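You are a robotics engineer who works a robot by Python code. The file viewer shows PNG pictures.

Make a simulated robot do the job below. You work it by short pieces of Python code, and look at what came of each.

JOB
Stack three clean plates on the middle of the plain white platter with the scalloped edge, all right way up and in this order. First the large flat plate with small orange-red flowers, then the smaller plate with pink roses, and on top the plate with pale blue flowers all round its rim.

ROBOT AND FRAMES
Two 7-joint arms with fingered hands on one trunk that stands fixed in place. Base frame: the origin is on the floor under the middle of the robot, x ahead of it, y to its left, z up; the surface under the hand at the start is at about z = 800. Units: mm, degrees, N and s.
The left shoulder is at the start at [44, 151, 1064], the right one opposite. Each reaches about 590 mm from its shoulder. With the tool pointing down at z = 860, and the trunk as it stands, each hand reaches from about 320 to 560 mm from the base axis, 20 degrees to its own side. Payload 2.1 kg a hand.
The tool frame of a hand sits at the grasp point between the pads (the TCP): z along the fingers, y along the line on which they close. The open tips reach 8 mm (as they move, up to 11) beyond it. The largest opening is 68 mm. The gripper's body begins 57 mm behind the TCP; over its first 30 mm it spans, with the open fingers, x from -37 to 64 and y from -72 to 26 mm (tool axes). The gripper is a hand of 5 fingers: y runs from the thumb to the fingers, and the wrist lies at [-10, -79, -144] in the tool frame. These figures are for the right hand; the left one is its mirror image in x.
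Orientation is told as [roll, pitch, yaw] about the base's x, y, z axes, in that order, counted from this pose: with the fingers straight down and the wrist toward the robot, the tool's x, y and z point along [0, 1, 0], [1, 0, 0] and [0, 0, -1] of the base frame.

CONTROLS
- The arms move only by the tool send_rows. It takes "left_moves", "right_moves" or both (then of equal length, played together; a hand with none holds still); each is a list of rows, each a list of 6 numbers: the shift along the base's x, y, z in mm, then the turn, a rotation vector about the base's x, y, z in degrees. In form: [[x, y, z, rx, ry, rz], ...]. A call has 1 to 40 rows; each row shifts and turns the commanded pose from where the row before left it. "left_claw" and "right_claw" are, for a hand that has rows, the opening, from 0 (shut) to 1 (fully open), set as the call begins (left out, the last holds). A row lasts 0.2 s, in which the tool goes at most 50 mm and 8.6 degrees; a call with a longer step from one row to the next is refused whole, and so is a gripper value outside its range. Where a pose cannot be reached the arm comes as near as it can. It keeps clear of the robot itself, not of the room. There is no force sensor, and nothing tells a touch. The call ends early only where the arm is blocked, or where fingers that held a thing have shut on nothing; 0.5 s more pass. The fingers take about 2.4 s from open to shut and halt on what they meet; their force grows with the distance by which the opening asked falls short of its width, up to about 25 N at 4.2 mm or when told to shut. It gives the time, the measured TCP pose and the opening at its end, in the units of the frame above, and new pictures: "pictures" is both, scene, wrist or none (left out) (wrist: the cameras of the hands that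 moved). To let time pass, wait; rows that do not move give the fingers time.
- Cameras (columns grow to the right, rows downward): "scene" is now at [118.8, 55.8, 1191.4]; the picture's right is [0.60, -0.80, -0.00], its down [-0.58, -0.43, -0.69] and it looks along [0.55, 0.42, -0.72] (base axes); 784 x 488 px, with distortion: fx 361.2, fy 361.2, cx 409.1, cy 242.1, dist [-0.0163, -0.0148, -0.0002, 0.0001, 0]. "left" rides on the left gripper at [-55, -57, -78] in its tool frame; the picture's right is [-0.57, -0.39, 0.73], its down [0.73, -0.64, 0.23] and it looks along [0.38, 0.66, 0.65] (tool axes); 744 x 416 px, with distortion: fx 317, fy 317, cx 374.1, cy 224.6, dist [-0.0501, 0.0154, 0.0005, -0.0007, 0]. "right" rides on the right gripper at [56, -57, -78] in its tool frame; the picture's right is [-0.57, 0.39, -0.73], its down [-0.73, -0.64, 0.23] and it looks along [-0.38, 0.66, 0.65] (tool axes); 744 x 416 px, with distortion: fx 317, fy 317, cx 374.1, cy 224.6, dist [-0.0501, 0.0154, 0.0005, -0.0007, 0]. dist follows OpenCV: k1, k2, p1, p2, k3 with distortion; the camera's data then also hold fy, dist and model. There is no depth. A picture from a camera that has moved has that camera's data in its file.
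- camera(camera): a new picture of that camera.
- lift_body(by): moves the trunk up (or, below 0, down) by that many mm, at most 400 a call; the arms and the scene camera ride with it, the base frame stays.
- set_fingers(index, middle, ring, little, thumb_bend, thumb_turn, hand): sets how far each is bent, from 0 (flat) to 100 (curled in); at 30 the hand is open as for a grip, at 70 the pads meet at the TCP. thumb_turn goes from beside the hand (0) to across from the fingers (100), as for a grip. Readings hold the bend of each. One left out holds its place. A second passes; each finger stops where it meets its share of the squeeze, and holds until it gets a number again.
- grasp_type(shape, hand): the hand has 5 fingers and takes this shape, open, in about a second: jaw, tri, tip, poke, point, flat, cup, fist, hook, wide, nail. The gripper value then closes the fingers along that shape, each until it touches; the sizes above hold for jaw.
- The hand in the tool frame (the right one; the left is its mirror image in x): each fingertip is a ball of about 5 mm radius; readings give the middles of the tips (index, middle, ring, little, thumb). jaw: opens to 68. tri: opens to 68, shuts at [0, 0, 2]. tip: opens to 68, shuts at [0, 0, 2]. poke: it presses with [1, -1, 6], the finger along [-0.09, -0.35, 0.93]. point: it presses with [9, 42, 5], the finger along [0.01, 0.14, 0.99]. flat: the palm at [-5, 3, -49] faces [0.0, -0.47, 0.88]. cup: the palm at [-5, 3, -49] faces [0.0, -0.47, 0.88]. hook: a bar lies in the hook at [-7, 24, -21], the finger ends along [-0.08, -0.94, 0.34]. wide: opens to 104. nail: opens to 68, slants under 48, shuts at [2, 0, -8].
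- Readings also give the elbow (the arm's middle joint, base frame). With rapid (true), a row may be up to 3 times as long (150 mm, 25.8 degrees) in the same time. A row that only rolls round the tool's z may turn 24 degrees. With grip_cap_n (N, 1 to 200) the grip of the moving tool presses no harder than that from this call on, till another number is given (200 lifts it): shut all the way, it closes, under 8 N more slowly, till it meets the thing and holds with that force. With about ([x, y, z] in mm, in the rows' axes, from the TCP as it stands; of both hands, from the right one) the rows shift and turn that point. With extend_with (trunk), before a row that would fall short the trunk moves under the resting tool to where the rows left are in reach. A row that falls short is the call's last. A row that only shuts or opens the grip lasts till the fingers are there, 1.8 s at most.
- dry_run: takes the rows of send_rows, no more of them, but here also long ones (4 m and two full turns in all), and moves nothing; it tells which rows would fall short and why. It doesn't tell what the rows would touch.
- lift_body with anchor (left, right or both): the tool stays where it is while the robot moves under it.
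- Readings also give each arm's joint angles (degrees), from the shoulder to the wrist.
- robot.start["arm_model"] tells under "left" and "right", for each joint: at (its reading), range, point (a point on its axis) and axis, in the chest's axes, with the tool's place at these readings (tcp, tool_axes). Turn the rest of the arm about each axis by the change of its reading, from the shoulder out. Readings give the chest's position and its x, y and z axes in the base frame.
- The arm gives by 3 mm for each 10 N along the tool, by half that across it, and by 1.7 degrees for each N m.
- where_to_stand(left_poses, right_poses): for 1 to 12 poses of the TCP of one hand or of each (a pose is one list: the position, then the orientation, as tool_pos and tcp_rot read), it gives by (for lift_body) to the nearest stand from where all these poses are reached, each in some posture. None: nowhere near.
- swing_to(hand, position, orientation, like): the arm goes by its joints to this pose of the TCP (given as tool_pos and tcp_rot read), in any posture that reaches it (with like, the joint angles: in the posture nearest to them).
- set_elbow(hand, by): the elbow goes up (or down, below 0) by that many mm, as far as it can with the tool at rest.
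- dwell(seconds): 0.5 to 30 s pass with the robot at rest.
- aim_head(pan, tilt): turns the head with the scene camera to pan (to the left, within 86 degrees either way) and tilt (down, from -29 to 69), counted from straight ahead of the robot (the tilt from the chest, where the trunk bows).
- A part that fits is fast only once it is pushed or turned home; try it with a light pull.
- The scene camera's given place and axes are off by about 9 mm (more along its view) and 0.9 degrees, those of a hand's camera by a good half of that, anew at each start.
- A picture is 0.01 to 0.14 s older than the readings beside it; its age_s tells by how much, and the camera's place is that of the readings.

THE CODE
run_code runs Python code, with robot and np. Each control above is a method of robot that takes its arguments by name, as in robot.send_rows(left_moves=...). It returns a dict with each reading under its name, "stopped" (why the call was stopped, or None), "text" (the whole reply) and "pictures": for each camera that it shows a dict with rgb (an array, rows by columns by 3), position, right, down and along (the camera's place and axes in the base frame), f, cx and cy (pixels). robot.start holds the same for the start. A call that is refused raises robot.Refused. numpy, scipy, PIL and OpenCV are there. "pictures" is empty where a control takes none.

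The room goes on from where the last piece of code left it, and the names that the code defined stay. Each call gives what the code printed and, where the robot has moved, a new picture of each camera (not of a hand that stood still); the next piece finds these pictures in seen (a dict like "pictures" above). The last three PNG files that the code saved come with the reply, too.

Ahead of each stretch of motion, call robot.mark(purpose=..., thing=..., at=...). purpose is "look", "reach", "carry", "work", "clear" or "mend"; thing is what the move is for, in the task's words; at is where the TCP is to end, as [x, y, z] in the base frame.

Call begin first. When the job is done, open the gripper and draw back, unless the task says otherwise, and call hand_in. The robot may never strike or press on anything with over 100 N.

Request:
begin()

```text
The code runs in /workdir/runs/start0.
time: 0.0
left_tool_pos: [280.9, 303.4, 1093.9]
left_tcp_rot: [-0.1, 0.1, 0.0]
left_gripper_width: 67.6
left_shape: jaw
left_bend: [30.0, 30.0, 30.0, 30.0, 30.0, 97.0]
left_fingertips: [[-3.7, 37.7, 2.2], [7.2, 38.8, 2.4], [17.9, 38.8, -0.6], [28.6, 37.6, -11.9], [0.0, -39.3, 0.9]]
left_joint angles: [30.5, 100.0, 17.5, 109.7, 100.6, -91.0, 22.4]
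left_elbow: [49.4, 365.0, 1112.6]
right_tool_pos: [415.1, 4.5, 1022.0]
right_tcp_rot: [-0.1, 0.2, 0.0]
right_gripper_width: 67.8
right_shape: jaw
right_bend: [30.0, 30.0, 30.0, 30.0, 30.0, 97.0]
right_fingertips: [[3.6, 38.3, 2.1], [-7.0, 39.1, 3.1], [-17.0, 38.6, -0.5], [-28.3, 37.0, -12.3], [0.0, -38.5, 1.4]]
right_joint angles: [106.0, 15.7, -76.2, 87.7, -116.4, 94.2, -112.2]
right_elbow: [253.1, -184.7, 1106.8]
trunk travel left (down, up): [-305.0, 599.0]
chest position: [27.9, 2.1, 1066.5]
chest axes: [[0.994, 0.0002, -0.109], [-0.0004, 1.0, -0.0018], [0.109, 0.0018, 0.994]]
head pan, tilt: [36.8, 45.9]
at 0 s; pictures: scene, right, left
```

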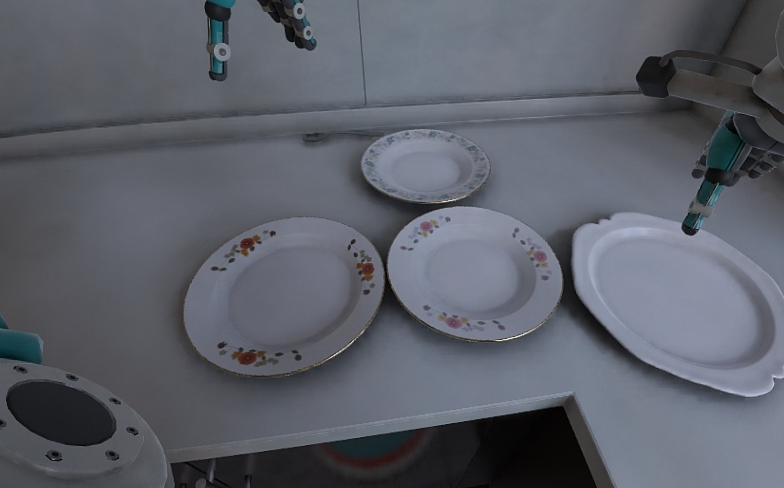

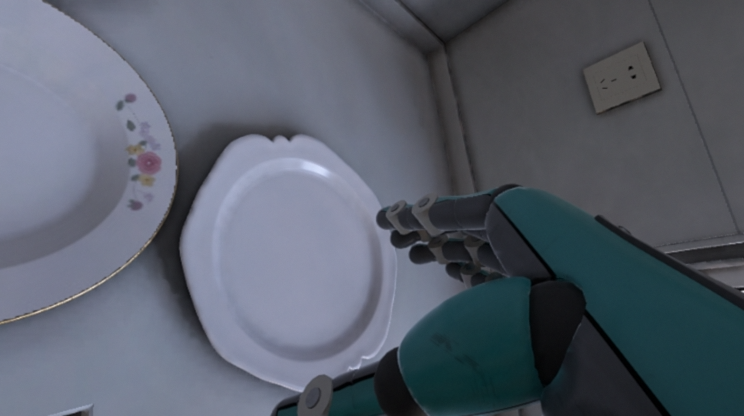

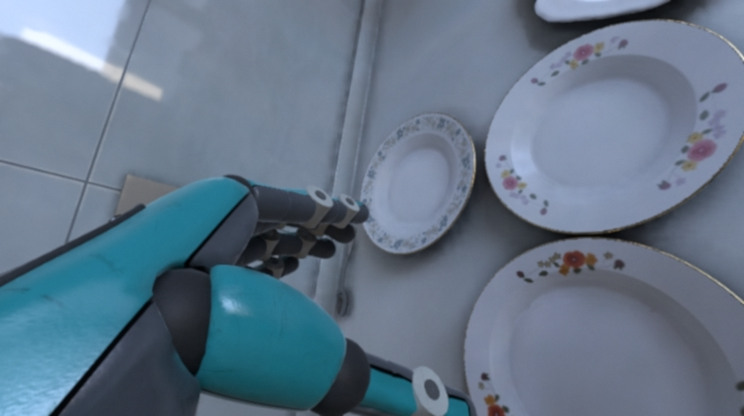

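```python
import numpy as np, cv2, pickle
from PIL import Image
S=robot.start
print(S.keys())
for k,v in S['pictures'].items():
    print(k,{a:(b if a!='rgb' else b.shape) for a,b in v.items()})
    Image.fromarray(v['rgb']).resize((v['rgb'].shape[1]*2,v['rgb'].shape[0]*2),Image.LANCZOS).save(f's0_{k}.png')
print(S['arm_model'])
print(S['text'])
```

```text
dict_keys(['stopped', 'text', 'time', 'left_tool_pos', 'left_tcp_rot', 'left_gripper_width', 'left_shape', 'left_bend', 'left_fingertips', 'left_joint angles', 'left_elbow', 'right_tool_pos', 'right_tcp_rot', 'right_gripper_width', 'right_shape', 'right_bend', 'right_fingertips', 'right_joint angles', 'right_elbow', 'trunk travel left (down, up)', 'chest position', 'chest axes', 'head pan, tilt', 'pictures', 'arm_model'])
scene {'position': array([ 118.8,   55.8, 1191.4]), 'right': array([ 0.5994, -0.8005, -0.001 ]), 'down': array([-0.5776, -0.4316, -0.6929]), 'along': array([ 0.5542,  0.4159, -0.721 ]), 'f': 361.2, 'cx': 409.1, 'cy': 242.1, 'fy': 361.2, 'dist': array([-0.0163, -0.0148, -0.0002,  0.0001,  0.    ]), 'model': 'radial', 'age_s': 0.094, 'rgb': (488, 784, 3)}
right {'position': array([ 359.3,   60.7, 1102.2]), 'right': array([ 0.3887, -0.5654,  0.7275]), 'down': array([-0.6391, -0.7342, -0.2291]), 'along': array([ 0.6636, -0.3759, -0.6467]), 'f': 317.0, 'cx': 374.1, 'cy': 224.6, 'fy': 317.0, 'dist': array([-0.0501,  0.0154,  0.0005, -0.0007,  0.    ]), 'model': 'radial', 'age_s': 0.091, 'rgb': (416, 744, 3)}
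left {'position': array([ 224.9,  247. , 1172.6]), 'right': array([-0.387 , -0.5689, -0.7256]), 'down': array([-0.6422,  0.731 , -0.2305]), 'along': array([ 0.6617,  0.3768, -0.6483]), 'f': 317.0, 'cx': 374.1, 'cy': 224.6, 'fy': 317.0, 'dist': array([-0.0501,  0.0154,  0.0005, -0.0007,  0.    ]), 'model': 'radial', 'age_s': 0.095, 'rgb': (416, 744, 3)}
{'left': {'at': [30.47, 99.95, 17.46, 109.75, 100.63, -90.97, 22.44], 'range': [[-66.0, 170.0], [-23.0, 147.0], [-147.0, 147.0], [2.0, 144.0], [-164.0, 164.0], [-115.0, 115.0], [-172.0, 172.0]], 'point': [[15.7, 89.7, 0.1], [15.7, 148.9, 0.2], [9.9, 213.4, 10.0], [13.3, 362.6, 51.8], [59.5, 361.0, 103.5], [150.0, 308.5, 192.1], [187.8, 308.6, 152.2]], 'axis': [[0.0002, -1.0, -0.0018], [0.8599, -0.0008, 0.5105], [0.0884, -0.9847, -0.1504], [0.7377, 0.1662, -0.6544], [-0.6598, 0.3827, -0.6467], [-0.2766, -0.9239, -0.2645], [-0.6874, -0.0021, 0.7262]], 'slides': [False, False, False, False, False, False, False], 'tcp': [244.8, 299.0, 58.0], 'tool_axes': [[-0.0007, 1.0, 0.0023], [0.9937, 0.0004, 0.1119], [0.1119, 0.0023, -0.9937]]}, 'right': {'at': [105.96, 15.68, -76.24, 87.74, -116.37, 94.16, -112.17], 'range': [[-66.0, 170.0], [-23.0, 147.0], [-147.0, 147.0], [2.0, 144.0], [-164.0, 164.0], [-115.0, 115.0], [-172.0, 172.0]], 'point': [[15.7, -93.6, -0.3], [15.7, -152.8, -0.4], [76.3, -170.5, 17.2], [222.4, -188.2, 65.8], [260.0, -136.4, 92.6], [290.4, -9.9, 135.6], [328.2, -9.7, 95.6]], 'axis': [[0.0002, -1.0, -0.0018], [0.2788, 0.0018, -0.9604], [0.9247, -0.2706, 0.2679], [-0.3325, -0.2307, 0.9144], [0.222, 0.9232, 0.3137], [-0.6735, 0.3778, -0.6353], [0.6871, 0.0031, -0.7266]], 'slides': [False, False, False, False, False, False, False], 'tcp': [385.1, 0.6, 1.5], 'tool_axes': [[-0.0017, 1.0, 0.0026], [0.9938, 0.0014, 0.1115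], [0.1115, 0.0028, -0.9938]]}}
time: 0.0
left_tool_pos: [280.9, 303.4, 1093.9]
left_tcp_rot: [-0.1, 0.1, 0.0]
left_gripper_width: 67.6
left_shape: jaw
left_bend: [30.0, 30.0, 30.0, 30.0, 30.0, 97.0]
left_fingertips: [[-3.7, 37.7, 2.2], [7.2, 38.8, 2.4], [17.9, 38.8, -0.6], [28.6, 37.6, -11.9], [0.0, -39.3, 0.9]]
left_joint angles: [30.5, 100.0, 17.5, 109.7, 100.6, -91.0, 22.4]
left_elbow: [49.4, 365.0, 1112.6]
right_tool_pos: [415.1, 4.5, 1022.0]
right_tcp_rot: [-0.1, 0.2, 0.0]
right_gripper_width: 67.8
right_shape: jaw
right_bend: [30.0, 30.0, 30.0, 30.0, 30.0, 97.0]
right_fingertips: [[3.6, 38.3, 2.1], [-7.0, 39.1, 3.1], [-17.0, 38.6, -0.5], [-28.3, 37.0, -12.3], [0.0, -38.5, 1.4]]
right_joint angles: [106.0, 15.7, -76.2, 87.7, -116.4, 94.2, -112.2]
right_elbow: [253.1, -184.7, 1106.8]
trunk travel left (down, up): [-305.0, 599.0]
chest position: [27.9, 2.1, 1066.5]
chest axes: [[0.994, 0.0002, -0.109], [-0.0004, 1.0, -0.0018], [0.109, 0.0018, 0.994]]
head pan, tilt: [36.8, 45.9]
at 0 s; pictures: s0_scene.png, s0_right.png, s0_left.png
```

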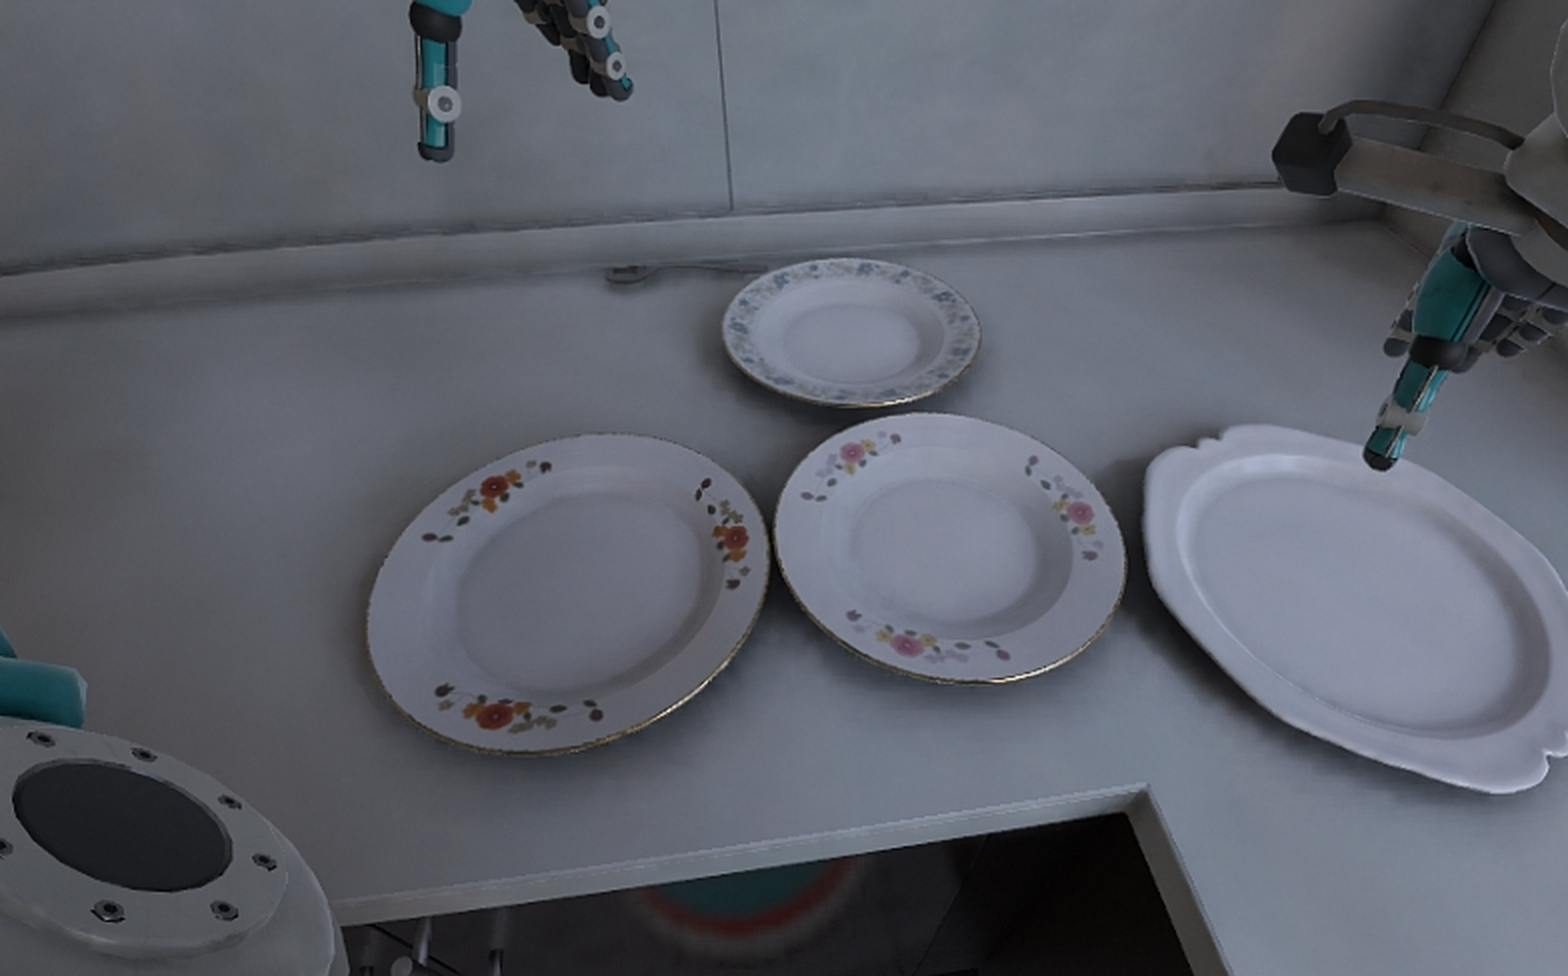

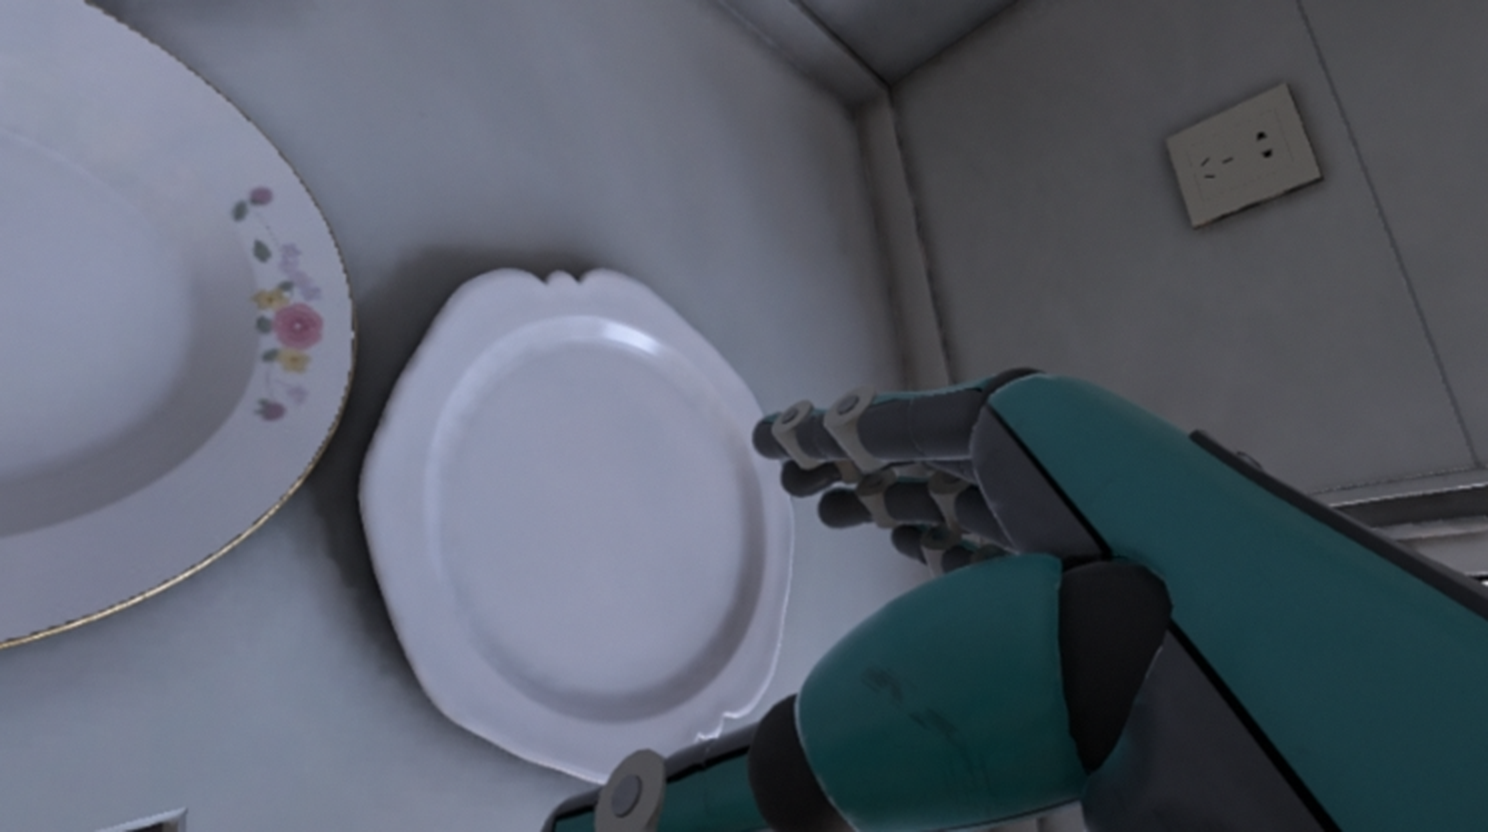

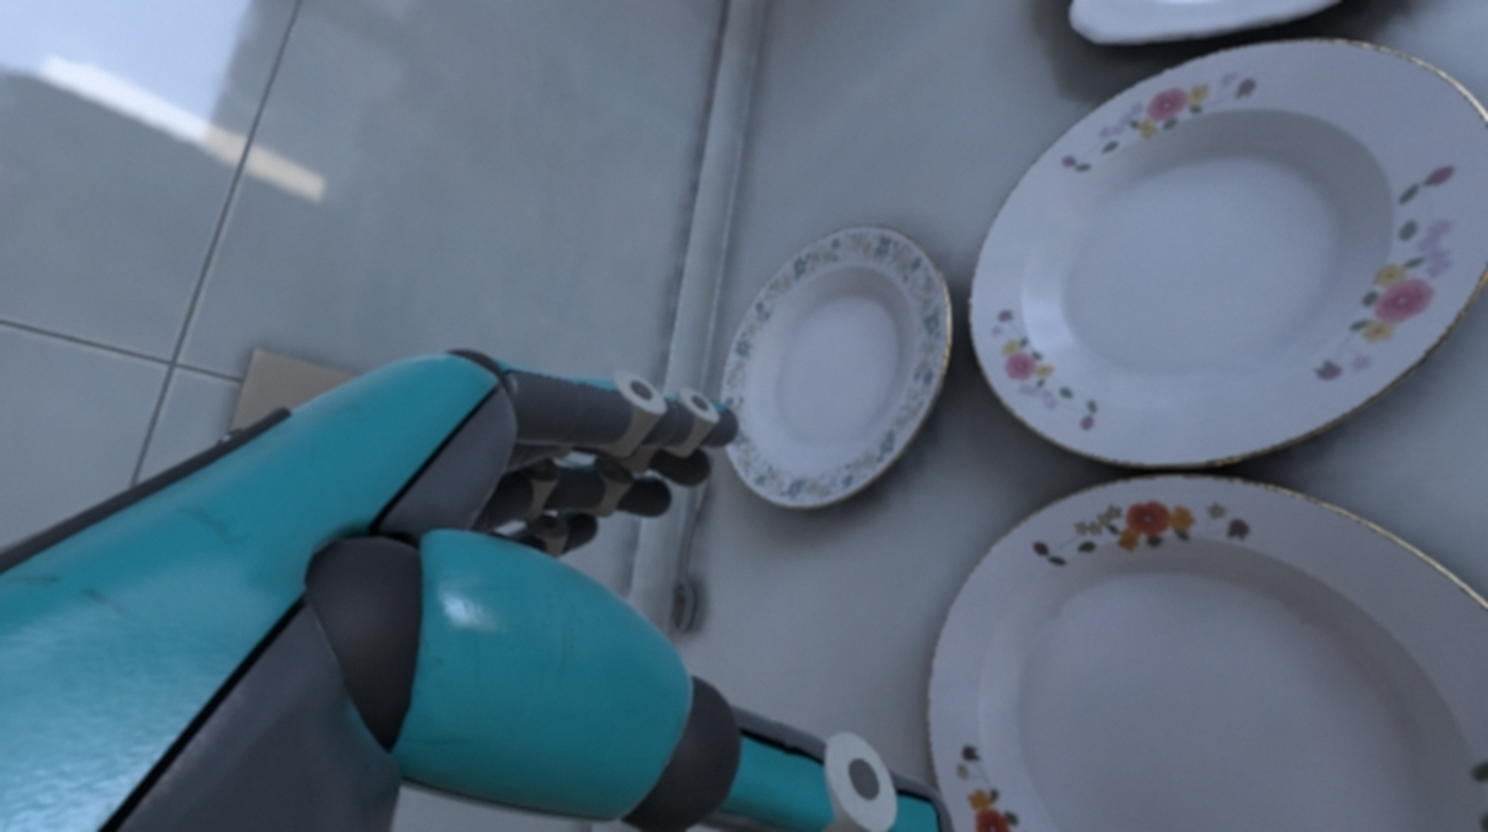

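```python
def ray(cam,uv):
    uv=np.atleast_2d(np.array(uv,float))
    K=np.array([[cam['f'],0,cam['cx']],[0,cam.get('fy',cam['f']),cam['cy']],[0,0,1]])
    n=cv2.undistortPointsIter(uv.reshape(-1,1,2),K,np.array(cam['dist'],float),None,None,(cv2.TERM_CRITERIA_COUNT|cv2.TERM_CRITERIA_EPS,50,1e-9)).reshape(-1,2)
    d=n[:,:1]*cam['right']+n[:,1:]*cam['down']+cam['along']
    return d/np.linalg.norm(d,axis=1,keepdims=True)
def bp(cam,uv,z):
    d=ray(cam,uv); t=(z-cam['position'][2])/d[:,2]
    return cam['position']+d*t[:,None]
def proj(cam,P):
    P=np.atleast_2d(np.array(P,float))-cam['position']
    X=np.stack([P@cam['right'],P@cam['down'],P@cam['along']],1)
    x=X[:,0]/X[:,2];y=X[:,1]/X[:,2]
    k1,k2,p1,p2,k3=cam['dist']
    r2=x*x+y*y; c=1+k1*r2+k2*r2*r2+k3*r2**3
    xd=x*c+2*p1*x*y+p2*(r2+2*x*x); yd=y*c+p1*(r2+2*y*y)+2*p2*x*y
    return np.stack([cam['f']*xd+cam['cx'],cam['fy']*yd+cam['cy']],1)
def tri(obs):
    A=np.zeros((3,3));b=np.zeros(3)
    for cam,uv in obs:
        d=ray(cam,uv)[0];M=np.eye(3)-np.outer(d,d);A+=M;b+=M@cam['position']
    P=np.linalg.solve(A,b)
    return P,[np.round(proj(c,P)[0]-np.array(uv),1) for c,uv in obs]
np.set_printoptions(precision=1,suppress=True,linewidth=160)
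sc,rc,lc=[S['pictures'][k] for k in('scene','right','left')]
h=lambda u,v:((u+.5)/2-.5,(v+.5)/2-.5)
print('pink A',tri([(sc,h(1079,513)),(rc,h(297,326)),(lc,h(1167,104))]))
print('pink A',tri([(sc,h(1079,513)),(rc,h(297,326))]))
print('pink A',tri([(sc,h(1079,513)),(lc,h(1167,104))]))
print('pink A',tri([(rc,h(297,326)),(lc,h(1167,104))]))
print('pink B',tri([(sc,h(852,453)),(lc,h(1020,366))]))
print('pink C',tri([(sc,h(907,644)),(lc,h(1404,299))]))
print('or A',tri([(sc,h(733,538)),(lc,h(1148,519))]))
print('or B',tri([(sc,h(495,487)),(lc,h(993,824))]))
print('platter notch',tri([(sc,h(1207,440)),(rc,h(562,273))]))
print('counter corner',tri([(sc,h(1147,785)),(rc,h(186,810))]))
print('plug',tri([(sc,h(628,274)),(lc,h(684,605))]))
for z in (800,):
    print(bp(sc,[h(1147,785),h(340,900),h(1230,970),h(1385,218),h(0,322),h(700,268)],z))
```

```text
pink A (array([479.8, 106. , 831.8]), [array([2.3, 0. ]), array([-2.8, -1. ]), array([-0.5,  1.2])])
pink A (array([483.7, 107.4, 825.8]), [array([1.3, 0.8]), array([-1.9, -2.2])])
pink A (array([475.2, 107.6, 836.5]), [array([ 0.8, -0.8]), array([0.6, 1.1])])
pink A (array([481. , 104.5, 831.1]), [array([-0.1,  0.1]), array([-0.1, -0. ])])
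pink B (array([431.8, 259.5, 837.6]), [array([ 0.9, -0.7]), array([0.6, 1.2])])
pink C (array([322.5, 145.6, 837.4]), [array([ 0.8, -0.6]), array([0.7, 1.2])])
or A (array([323.4, 275.2, 836.7]), [array([ 1.6, -0.9]), array([0.9, 2.3])])
or B (array([260.4, 435. , 835.8]), [array([ 2.4, -0.4]), array([0.4, 3.5])])
platter notch (array([610.9,  60.6, 826.2]), [array([0.4, 0.1]), array([-0.4, -0.4])])
counter corner (array([344.6,   3.2, 802.6]), [array([1.9, 0.8]), array([-2.9, -1.2])])
plug (array([514.4, 579. , 832.1]), [array([ 1.5, -1. ]), array([0.7, 1.9])])
[[ 345.7    4.7  800. ]
 [  52.   300.3  800. ]
 [ 284.1  -57.7  800. ]
 [1183.2    2.6  800. ]
 [  98.1 1102.5  800. ]
 [ 599.2  573.1  800. ]]
at 0 s; pictures: none, as the robot has not moved
```

```python
def avg(camname,n=6):
    ps=[robot.camera(camera=camname)['pictures'][camname] for _ in range(n)]
    c=dict(ps[-1]); c['rgb']=np.mean([p['rgb'].astype(float) for p in ps],0).round().astype(np.uint8); return c
sc=avg('scene');rc=avg('right');lc=avg('left')
for c in (sc,rc,lc): print(c['position'],c['along']*100)
robot.mark(purpose='look',thing='white platter',at=[415,4,1022])
r=robot.aim_head(pan=-5,tilt=46)
print(r['text'])
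sc2=avg('scene')
def save(c,name,s=2,box=None,g=1.0):
    im=c['rgb'] if isinstance(c,dict) else c
    if box: im=im[box[1]:box[3],box[0]:box[2]]
    im=np.clip(im.astype(float)*g,0,255).astype(np.uint8)
    Image.fromarray(im).resize((int(im.shape[1]*s),int(im.shape[0]*s)),Image.BICUBIC).save(name)
save(sc2,'sc2.png',g=1.4)
print({a:b for a,b in sc2.items() if a!='rgb'})
```

```text
[ 118.8   55.8 1191.4] [ 55.4  41.6 -72.1]
[ 359.3   60.7 1102.2] [ 66.4 -37.6 -64.7]
[ 224.9  247.  1172.6] [ 66.2  37.7 -64.8]
time: 1.5
left_tool_pos: [281.2, 303.2, 1093.5]
left_tcp_rot: [-0.1, 0.1, 0.1]
left_gripper_width: 67.6
left_shape: jaw
left_bend: [30.0, 30.0, 30.0, 30.0, 30.0, 97.0]
left_fingertips: [[-3.7, 37.7, 2.2], [7.2, 38.8, 2.4], [17.9, 38.8, -0.6], [28.6, 37.6, -11.9], [0.0, -39.3, 0.9]]
left_joint angles: [30.5, 99.9, 17.4, 109.7, 100.6, -90.9, 22.5]
left_elbow: [49.4, 365.0, 1112.6]
right_tool_pos: [415.5, 4.5, 1021.9]
right_tcp_rot: [-0.2, 0.3, 0.0]
right_gripper_width: 67.8
right_shape: jaw
right_bend: [30.0, 30.0, 30.0, 30.0, 30.0, 97.0]
right_fingertips: [[3.6, 38.3, 2.1], [-7.0, 39.1, 3.1], [-17.0, 38.6, -0.5], [-28.3, 37.0, -12.3], [0.0, -38.5, 1.4]]
right_joint angles: [106.0, 15.5, -76.3, 87.5, -116.3, 94.1, -112.3]
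right_elbow: [253.1, -184.7, 1106.8]
trunk travel left (down, up): [-305.0, 599.0]
chest position: [28.0, 2.0, 1066.5]
chest axes: [[0.994, -0.0002, -0.1091], [0.0, 1.0, -0.0017], [0.1091, 0.0017, 0.994]]
head pan, tilt: [-5.1, 46.1]
{'position': array([ 136.1,   -5.8, 1191.2]), 'right': array([-0.1, -1. ,  0. ]), 'down': array([-0.7,  0.1, -0.7]), 'along': array([ 0.7, -0.1, -0.7]), 'f': 361.2, 'cx': 409.1, 'cy': 242.1, 'fy': 361.2, 'dist': array([-0., -0., -0.,  0.,  0.]), 'model': 'radial', 'age_s': 0.118}
at 1 s; pictures: scene, sc2.png
```

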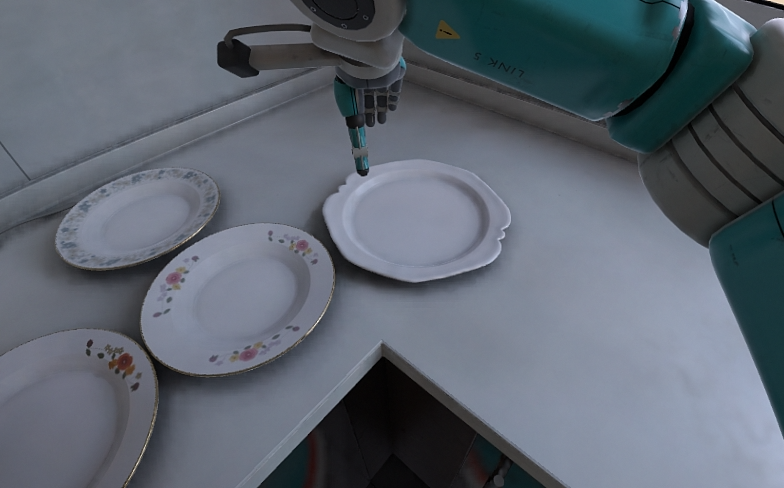

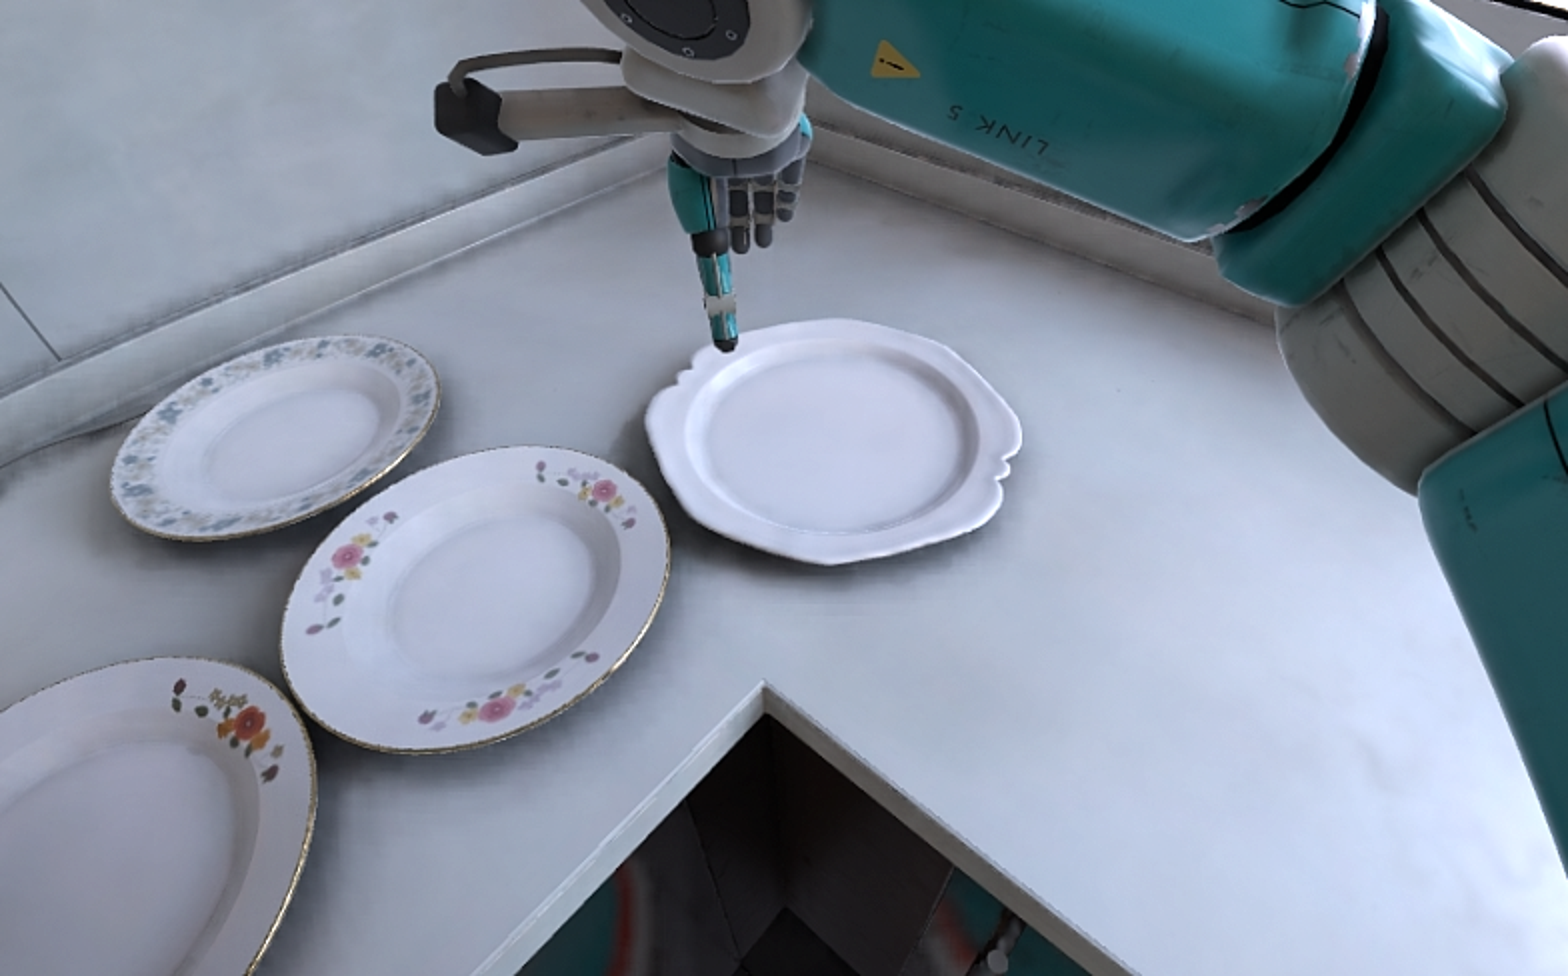

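```python
np.set_printoptions(precision=2,suppress=True,linewidth=160)
save(sc,'a.png',s=4,box=(170,115,580,390),g=1.7)
save(sc2,'b.png',s=4,box=(0,155,400,440),g=1.5)
save(lc,'c.png',s=3.5,box=(344,0,744,416),g=1.7)
```

```text
at 1 s; pictures: a.png, b.png, c.png
```

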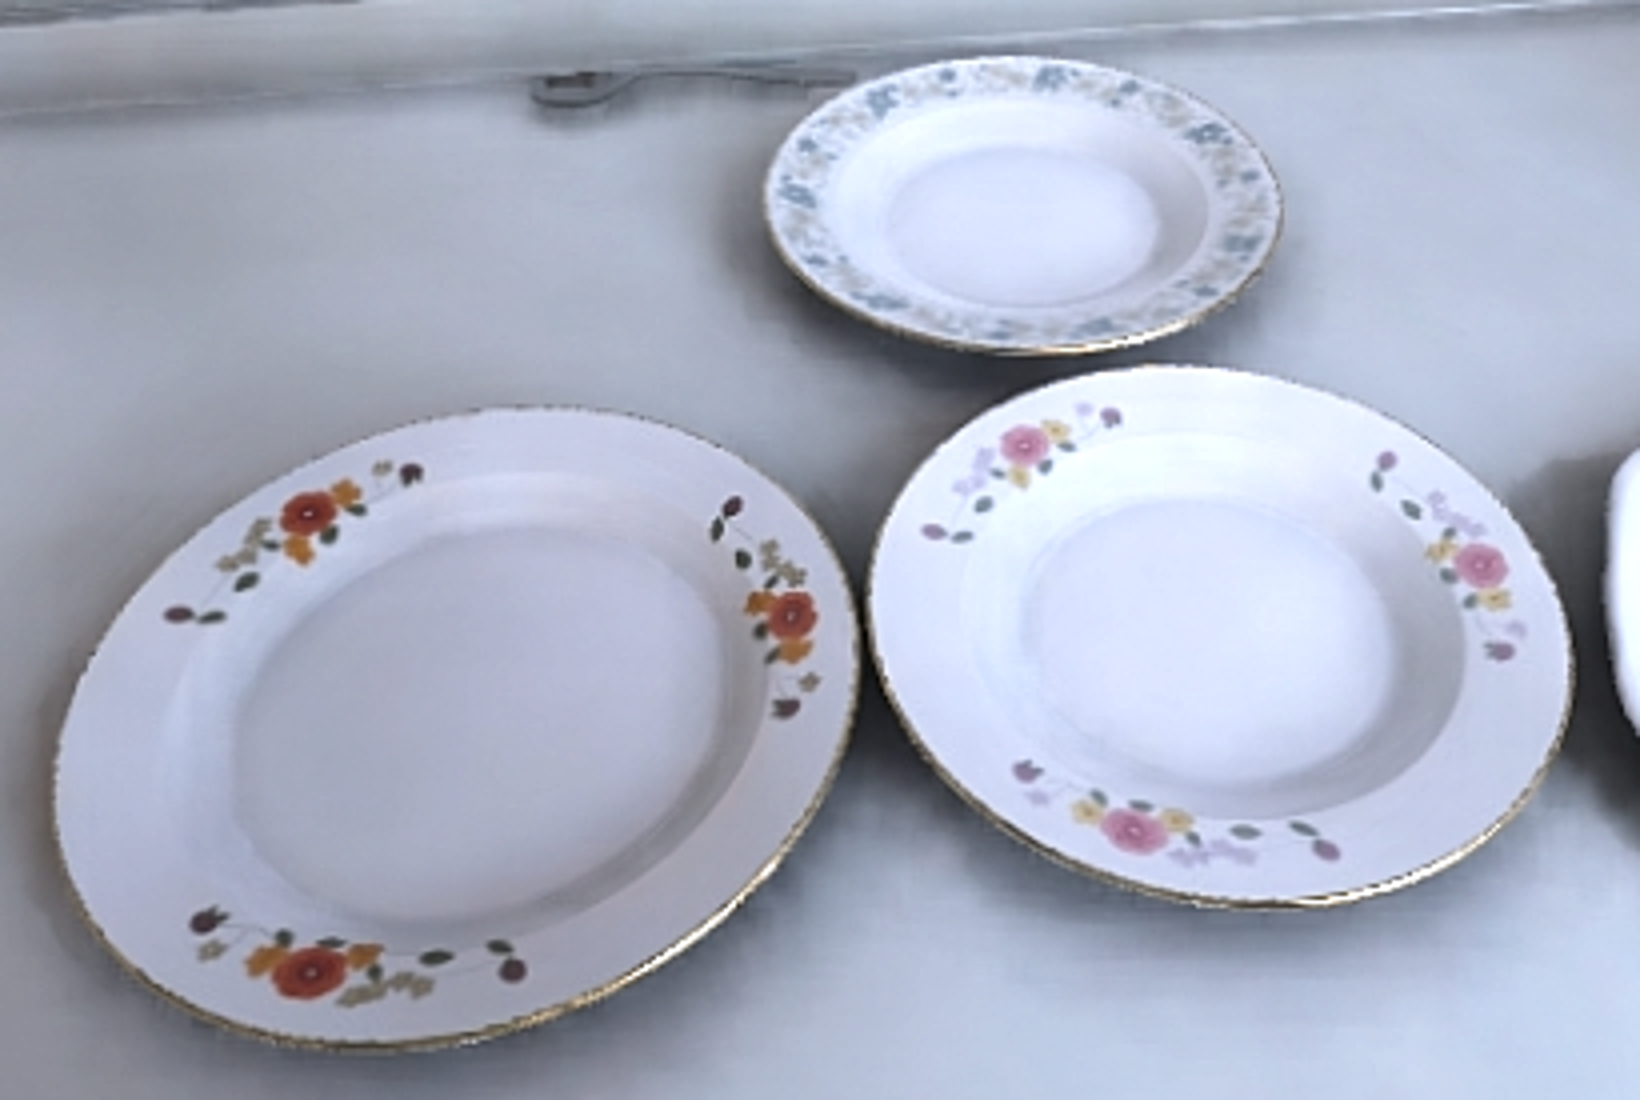

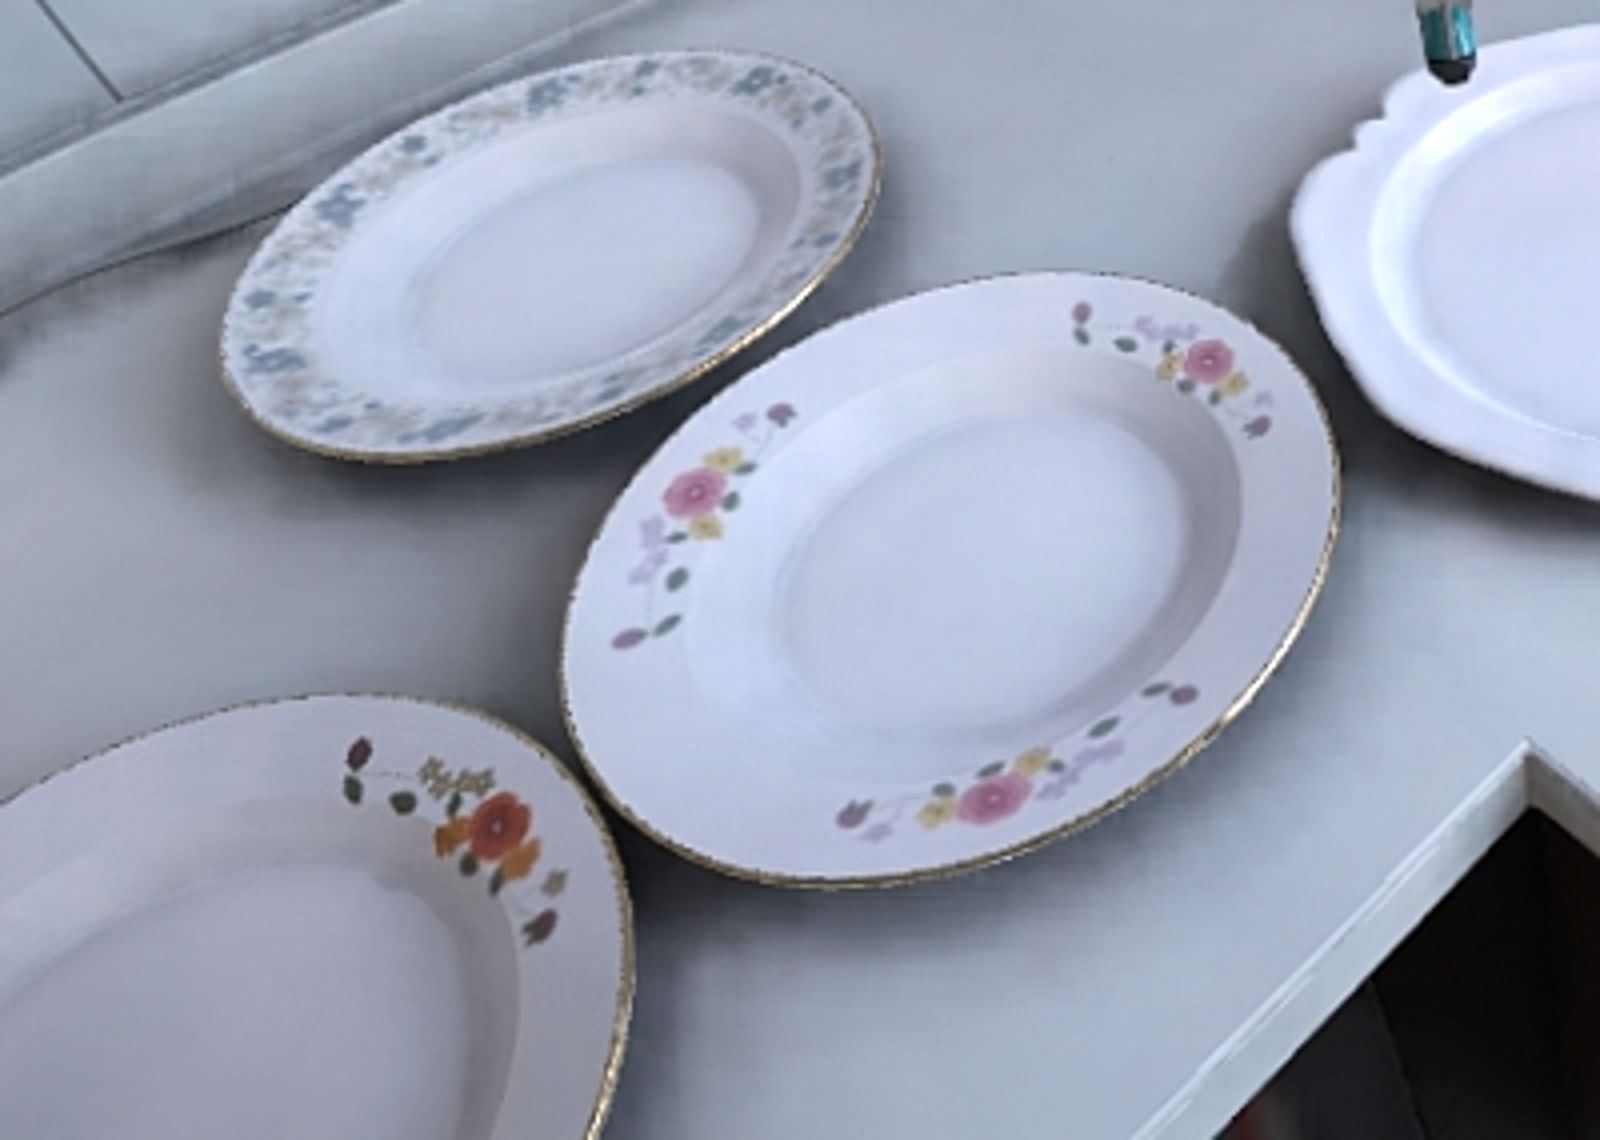

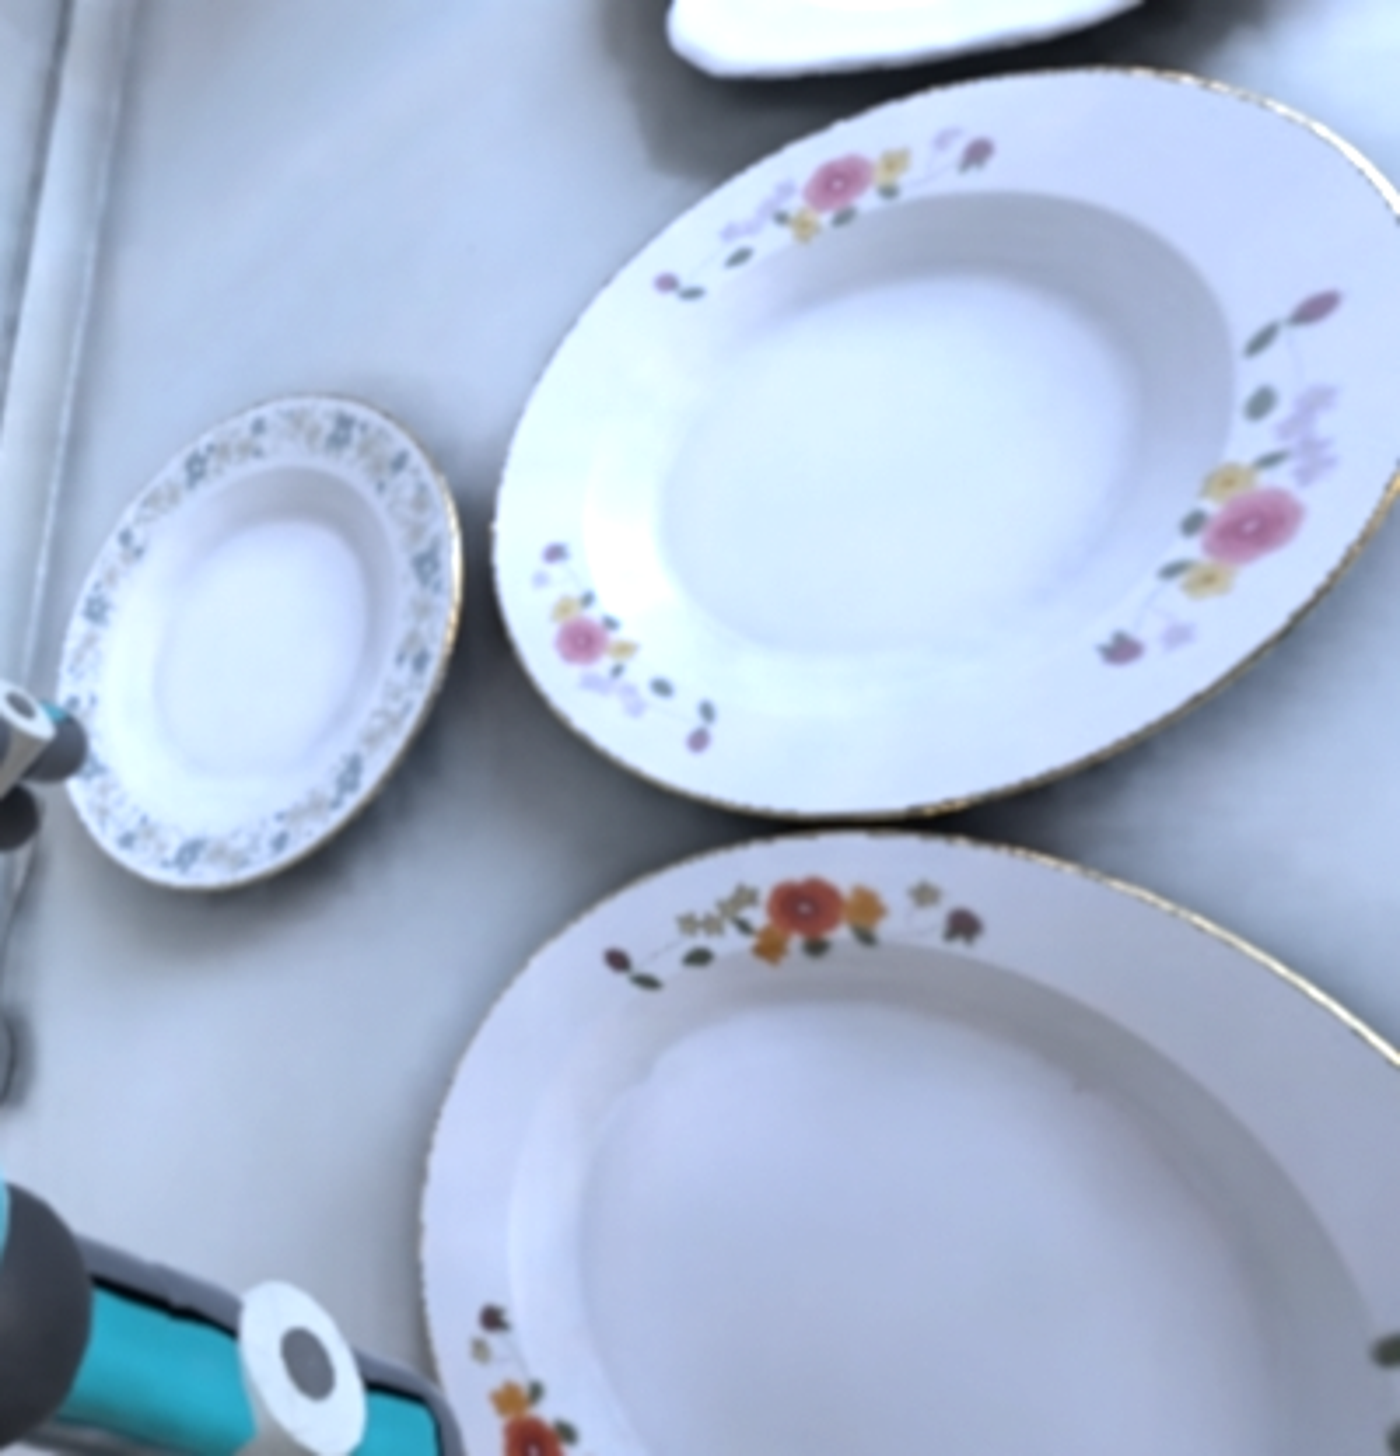

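```python
from scipy.optimize import least_squares
from scipy.spatial.transform import Rotation as Rot
def cr(s,x0,y0): return lambda u,v:((u+.5)/s-.5+x0,(v+.5)/s-.5+y0)
A=cr(4,170,115);B=cr(4,0,155);C=cr(3.5,344,0)
views={'sc':(sc,'scene'),'sc2':(sc2,'scene'),'lc':(lc,'left'),'rc':(rc,'right')}
pts={
'pA':{'sc':A(1481,566),'sc2':B(1209,362),'lc':C(838,183),'rc':h(297,326)},
'pA_bud':{'sc':A(1386,460),'sc2':B(1081,312),'lc':C(666,283),'rc':h(261,195)},
'pA_leaf':{'sc':A(1411,510),'sc2':B(1126,344),'lc':C(738,257),'rc':h(262,250)},
'pA_leaf2':{'sc':A(1377,481),'sc2':B(1081,336),'lc':C(691,293),'rc':h(240,211)},
'pA_tul':{'sc':A(1500,651),'sc2':B(1258,427),'lc':C(978,153),'rc':h(271,410)},
'pB':{'sc':A(1024,445),'sc2':B(695,492),'lc':C(581,640)},
'pB_bud':{'sc':A(932,531),'sc2':B(628,638),'lc':C(698,740)},
'pB_leaf':{'sc':A(983,504),'sc2':B(677,578),'lc':C(662,687)},
'pB_tul':{'sc':A(1111,416),'sc2':B(780,414),'lc':C(555,552)},
'pC':{'sc':A(1135,830),'sc2':B(994,798),'lc':C(1251,525)},
'pC_bud':{'sc':A(1326,850),'sc2':B(1184,694),'lc':C(1316,307)},
'pC_leaf':{'sc':A(1245,832),'sc2':B(1103,727),'lc':C(1261,403)},
'pC_tul':{'sc':A(1027,771),'sc2':B(852,815),'lc':C(1122,650)},
'oA':{'sc':A(792,616),'sc2':B(497,826),'lc':C(806,907)},
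'oA_bud':{'sc':A(732,506),'sc2':B(359,752),'lc':C(617,961)},
'oA_leaf':{'sc':A(743,559),'sc2':B(402,802),'lc':C(698,957)},
'oA_leaf2':{'sc':A(717,529),'sc2':B(353,790),'lc':C(647,982)},
'oA_tul':{'sc':A(786,708),'sc2':B(540,927),'lc':C(962,925)},
'oB':{'sc':A(308,513),'lc':C(533,1445)},
'oB_tul':{'sc':A(411,473),'lc':C(492,1318)},
'oB_f':{'sc':A(382,468),'lc':C(482,1351)},
'corner':{'sc':h(1147,785),'sc2':B(1527,738),'rc':h(186,810)},
'notch':{'sc':h(1207,439),'sc2':B(1358,126),'rc':h(561,272)},
'b1':{'sc':A(1207,133),'sc2':B(757,79),'lc':C(196,469)},
'b2':{'sc':A(1241,245),'sc2':B(840,177),'lc':C(343,432)},
'b3':{'sc':A(797,193),'sc2':B(275,359),'lc':C(190,855)},
'b4':{'sc':A(1050,78),'sc2':B(545,94),'lc':C(96,609)},
'b5':{'sc':A(880,301),'sc2':B(447,427),'lc':C(347,776)},
}
rims={
'o':{'sc':[A(*p) for p in [(540,406),(400,424),(260,482),(140,584),(70,700),(54,800),(80,910),(160,995),(260,1037),(370,1048),(520,1024),(650,965),(770,868),(840,745),(860,640),(830,545),(760,467),(650,420)]],
     'sc2':[B(*p) for p in [(10,798),(170,728),(340,694),(480,716),(570,775),(618,860),(629,960),(617,1060),(595,1130)]],
     'lc':[C(*p) for p in [(424,1240),(440,1105),(500,985),(620,882),(750,838),(880,831),(1030,854),(1170,908),(1300,985),(1390,1055)]]},
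'p':{'sc':[A(*p) for p in [(1170,365),(1030,390),(930,460),(880,540),(868,620),(900,725),(980,810),(1100,877),(1230,904),(1330,901),(1440,868),(1530,790),(1572,680),(1550,575),(1480,485),(1380,415),(1280,378)]],
     'sc2':[B(*p) for p in [(1060,270),(900,297),(760,365),(640,470),(575,590),(563,690),(600,790),(700,860),(840,885),(1000,859),(1130,797),(1240,705),(1315,585),(1339,470),(1310,380),(1240,315),(1150,280)]],
     'lc':[C(*p) for p in [(494,540),(520,420),(600,290),(730,180),(900,98),(1110,68),(1250,97),(1350,155),(1385,500),(1310,605),(1190,705),(1050,778),(920,811),(780,812),(640,768),(545,690),(505,615)]],
     'rc':[h(*p) for p in [(90,3),(190,68),(270,145),(330,235),(354,335),(340,420),(290,493),(200,565),(100,614),(5,645)]]},
'b':{'sc':[A(*p) for p in [(1010,56),(900,70),(810,118),(766,190),(790,265),(870,323),(960,347),(1050,352),(1150,336),(1240,290),(1282,215),(1255,145),(1190,95),(1100,65)]],
     'sc2':[B(*p) for p in [(720,49),(560,70),(420,120),(300,205),(235,300),(222,370),(270,432),(390,460),(540,438),(680,382),(800,297),(865,215),(879,150),(850,92),(790,59)]],
     'lc':[C(*p) for p in [(315,395),(230,420),(140,495),(80,595),(85,820),(135,870),(200,890),(290,862),(375,785),(435,675),(459,560),(440,470),(385,412)]]},
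}
def corr(cam,e):
    M=np.stack([cam['right'],cam['down'],cam['along']],1)
    U,_,Vt=np.linalg.svd(M);M=U@Vt
    c=dict(cam); c['position']=cam['position']+M@e[:3]
    M2=M@Rot.from_rotvec(np.radians(e[3:6])).as_matrix()
    c['right'],c['down'],c['along']=M2.T
    return c
R0=np.array([[0,1,0],[1,0,0],[0,0,-1.]]).T
def Rtool(rpy): return Rot.from_euler('xyz',rpy,degrees=True).as_matrix()@R0
def rpy_of(R): return Rot.from_matrix(R@R0.T).as_euler('xyz',degrees=True)
def tips(r,hand): return np.array(r[hand+'_tool_pos'])+np.array(r[hand+'_fingertips'])@Rtool(r[hand+'_tcp_rot']).T
known=[]  # (view, P, uv, sigma)
def BA(verbose=True):
    names=list(pts); rn=list(rims)
    x0=[np.zeros(18)]
    for n in names: x0.append(tri([(views[v][0],uv) for v,uv in pts[n].items()])[0])
    for n in rn:
        v=list(rims[n])[0];P=bp(views[v][0],rims[n][v],838);c=P.mean(0);x0.append([c[0],c[1],838,np.linalg.norm(P-c,axis=1).mean()])
    x0=np.concatenate(x0)
    def f(x):
        E={'scene':x[:6],'left':x[6:12],'right':x[12:18]}
        cs={v:corr(c,E[k]) for v,(c,k) in views.items()}
        res=[E['scene']/[4,4,7,.52,.52,.52],E['left']/[2.4,2.4,4,.3,.3,.3],E['right']/[2.4,2.4,4,.3,.3,.3]]
        i=18
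        for n in names:
            for v,uv in pts[n].items(): res.append((proj(cs[v],x[i:i+3])[0]-uv)/(.4 if n[0] in 'po' else .9))
            i+=3
        for n in rn:
            cx,cy,z,R=x[i:i+4];i+=4
            for v,uv in rims[n].items():
                P=bp(cs[v],uv,z);res.append((np.hypot(P[:,0]-cx,P[:,1]-cy)-R)/1.0)
        for v,P,uv,s in known: res.append((proj(cs[v],P)[0]-uv)/s)
        return np.concatenate(res)
    s=least_squares(f,x0,loss='soft_l1');x=s.x
    sd=np.sqrt(np.diag(np.linalg.inv(s.jac.T@s.jac)))
    E={'scene':x[:6],'left':x[6:12],'right':x[12:18]}
    P={n:x[18+3*i:21+3*i] for i,n in enumerate(names)};o=18+3*len(names)
    RM={n:x[o+4*i:o+4+4*i] for i,n in enumerate(rn)}
    if verbose:
        print('rms',np.sqrt(np.mean(s.fun**2)));print(E)
        for i,n in enumerate(rn): print(n,RM[n],sd[o+4*i:o+4+4*i])
        for n in names: print(n,P[n],np.round(np.hypot(*(P[n][:2]-RM[n[0]][:2])),1) if n[0] in RM else '')
    return E,P,RM
E,PP,RM=BA()
def drawpts(cam,P,box,s,name,g=1.6,rad=None):
    im=cam['rgb'][box[1]:box[3],box[0]:box[2]]
    im=np.clip(im.astype(float)*g,0,255).astype(np.uint8)
    im=cv2.resize(im,None,fx=s,fy=s,interpolation=cv2.INTER_CUBIC)
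    for p,uv in zip(P,proj(cam,P)):
        if (p-cam['position'])@cam['along']<5 or np.abs(uv).max()>3000: continue
        c=(int(round((uv[0]-box[0]+.5)*s-.5)),int(round((uv[1]-box[1]+.5)*s-.5)))
        cv2.circle(im,c,2,(255,0,0),-1)
        if rad: cv2.circle(im,c,int(rad*cam['f']*s/((p-cam['position'])@cam['along'])),(255,255,0),1)
    if name: Image.fromarray(im).save(name)
    return im
a=drawpts(corr(sc,E['scene']),tips(S,'left'),(190,0,330,100),6,None,rad=5)
b=drawpts(corr(sc,E['scene']),tips(S,'right'),(644,145,784,245),6,None,rad=5)
c=drawpts(corr(sc2,E['scene']),tips(r,'right'),(300,85,440,185),6,None,rad=5)
Image.fromarray(np.vstack([np.hstack([a,b]),np.hstack([c,c*0])])).save('a.png')
a=drawpts(corr(lc,E['left']),tips(S,'left'),(250,180,390,290),6,None,rad=5,g=2.2)
b=drawpts(corr(rc,E['right']),tips(S,'right'),(360,180,500,290),6,None,rad=5,g=2.2)
Image.fromarray(np.hstack([a,b])).save('b.png')
```

```text
rms 0.54350322075928
{'scene': array([ 1.55,  0.89,  2.64, -0.25,  0.35, -0.44]), 'left': array([ 0.4 , -0.67,  1.24, -0.33,  0.23, -0.29]), 'right': array([ 0.83,  0.56, -1.82, -0.11,  0.06,  0.08])}
o [249.55 337.2  830.81 120.42] [2.33 2.74 4.06 1.05]
p [414.94 168.56 832.79 111.86] [3.24 1.84 3.99 0.96]
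b [568.88 352.42 830.58 112.15] [5.03 3.38 4.16 1.07]
pA [482.   104.49 828.72] 92.7
pA_bud [509.52 151.64 828.86] 96.1
pA_leaf [494.75 134.52 826.51] 86.8
pA_leaf2 [499.7  150.26 826.72] 86.7
pA_tul [451.59  84.94 828.67] 91.3
pB [437.52 259.01 828.81] 93.2
pB_bud [383.29 258.95 829.87] 95.8
pB_leaf [405.44 253.95 827.51] 85.9
pB_tul [469.05 242.41 828.91] 91.5
pC [325.91 142.67 829.9 ] 92.7
pC_bud [352.95  96.25 830.31] 95.2
pC_leaf [345.76 117.83 827.93] 85.8
pC_tul [323.72 178.9  829.66] 91.8
oA [327.41 273.56 828.03] 100.6
oA_bud [351.77 322.52 827.79] 103.3
oA_leaf [337.12 304.54 825.97] 93.5
oA_leaf2 [341.67 320.56 825.75] 93.6
oA_tul [299.37 251.19 827.5 ] 99.4
oB [261.72 437.08 826.49] 100.6
oB_tul [295.76 426.23 825.38] 100.3
oB_f [289.69 433.89 828.02] 104.7
corner [343.65   1.74 808.05] 
notch [608.52  59.35 829.02] 
b1 [660.56 312.47 827.23] 100.0
b2 [590.06 256.5  830.09] 98.2
b3 [505.34 426.83 830.16] 97.8
b4 [656.67 397.63 828.16] 98.7
b5 [471.28 351.8  828.81] 97.6
at 1 s; pictures: a.png, b.png
```

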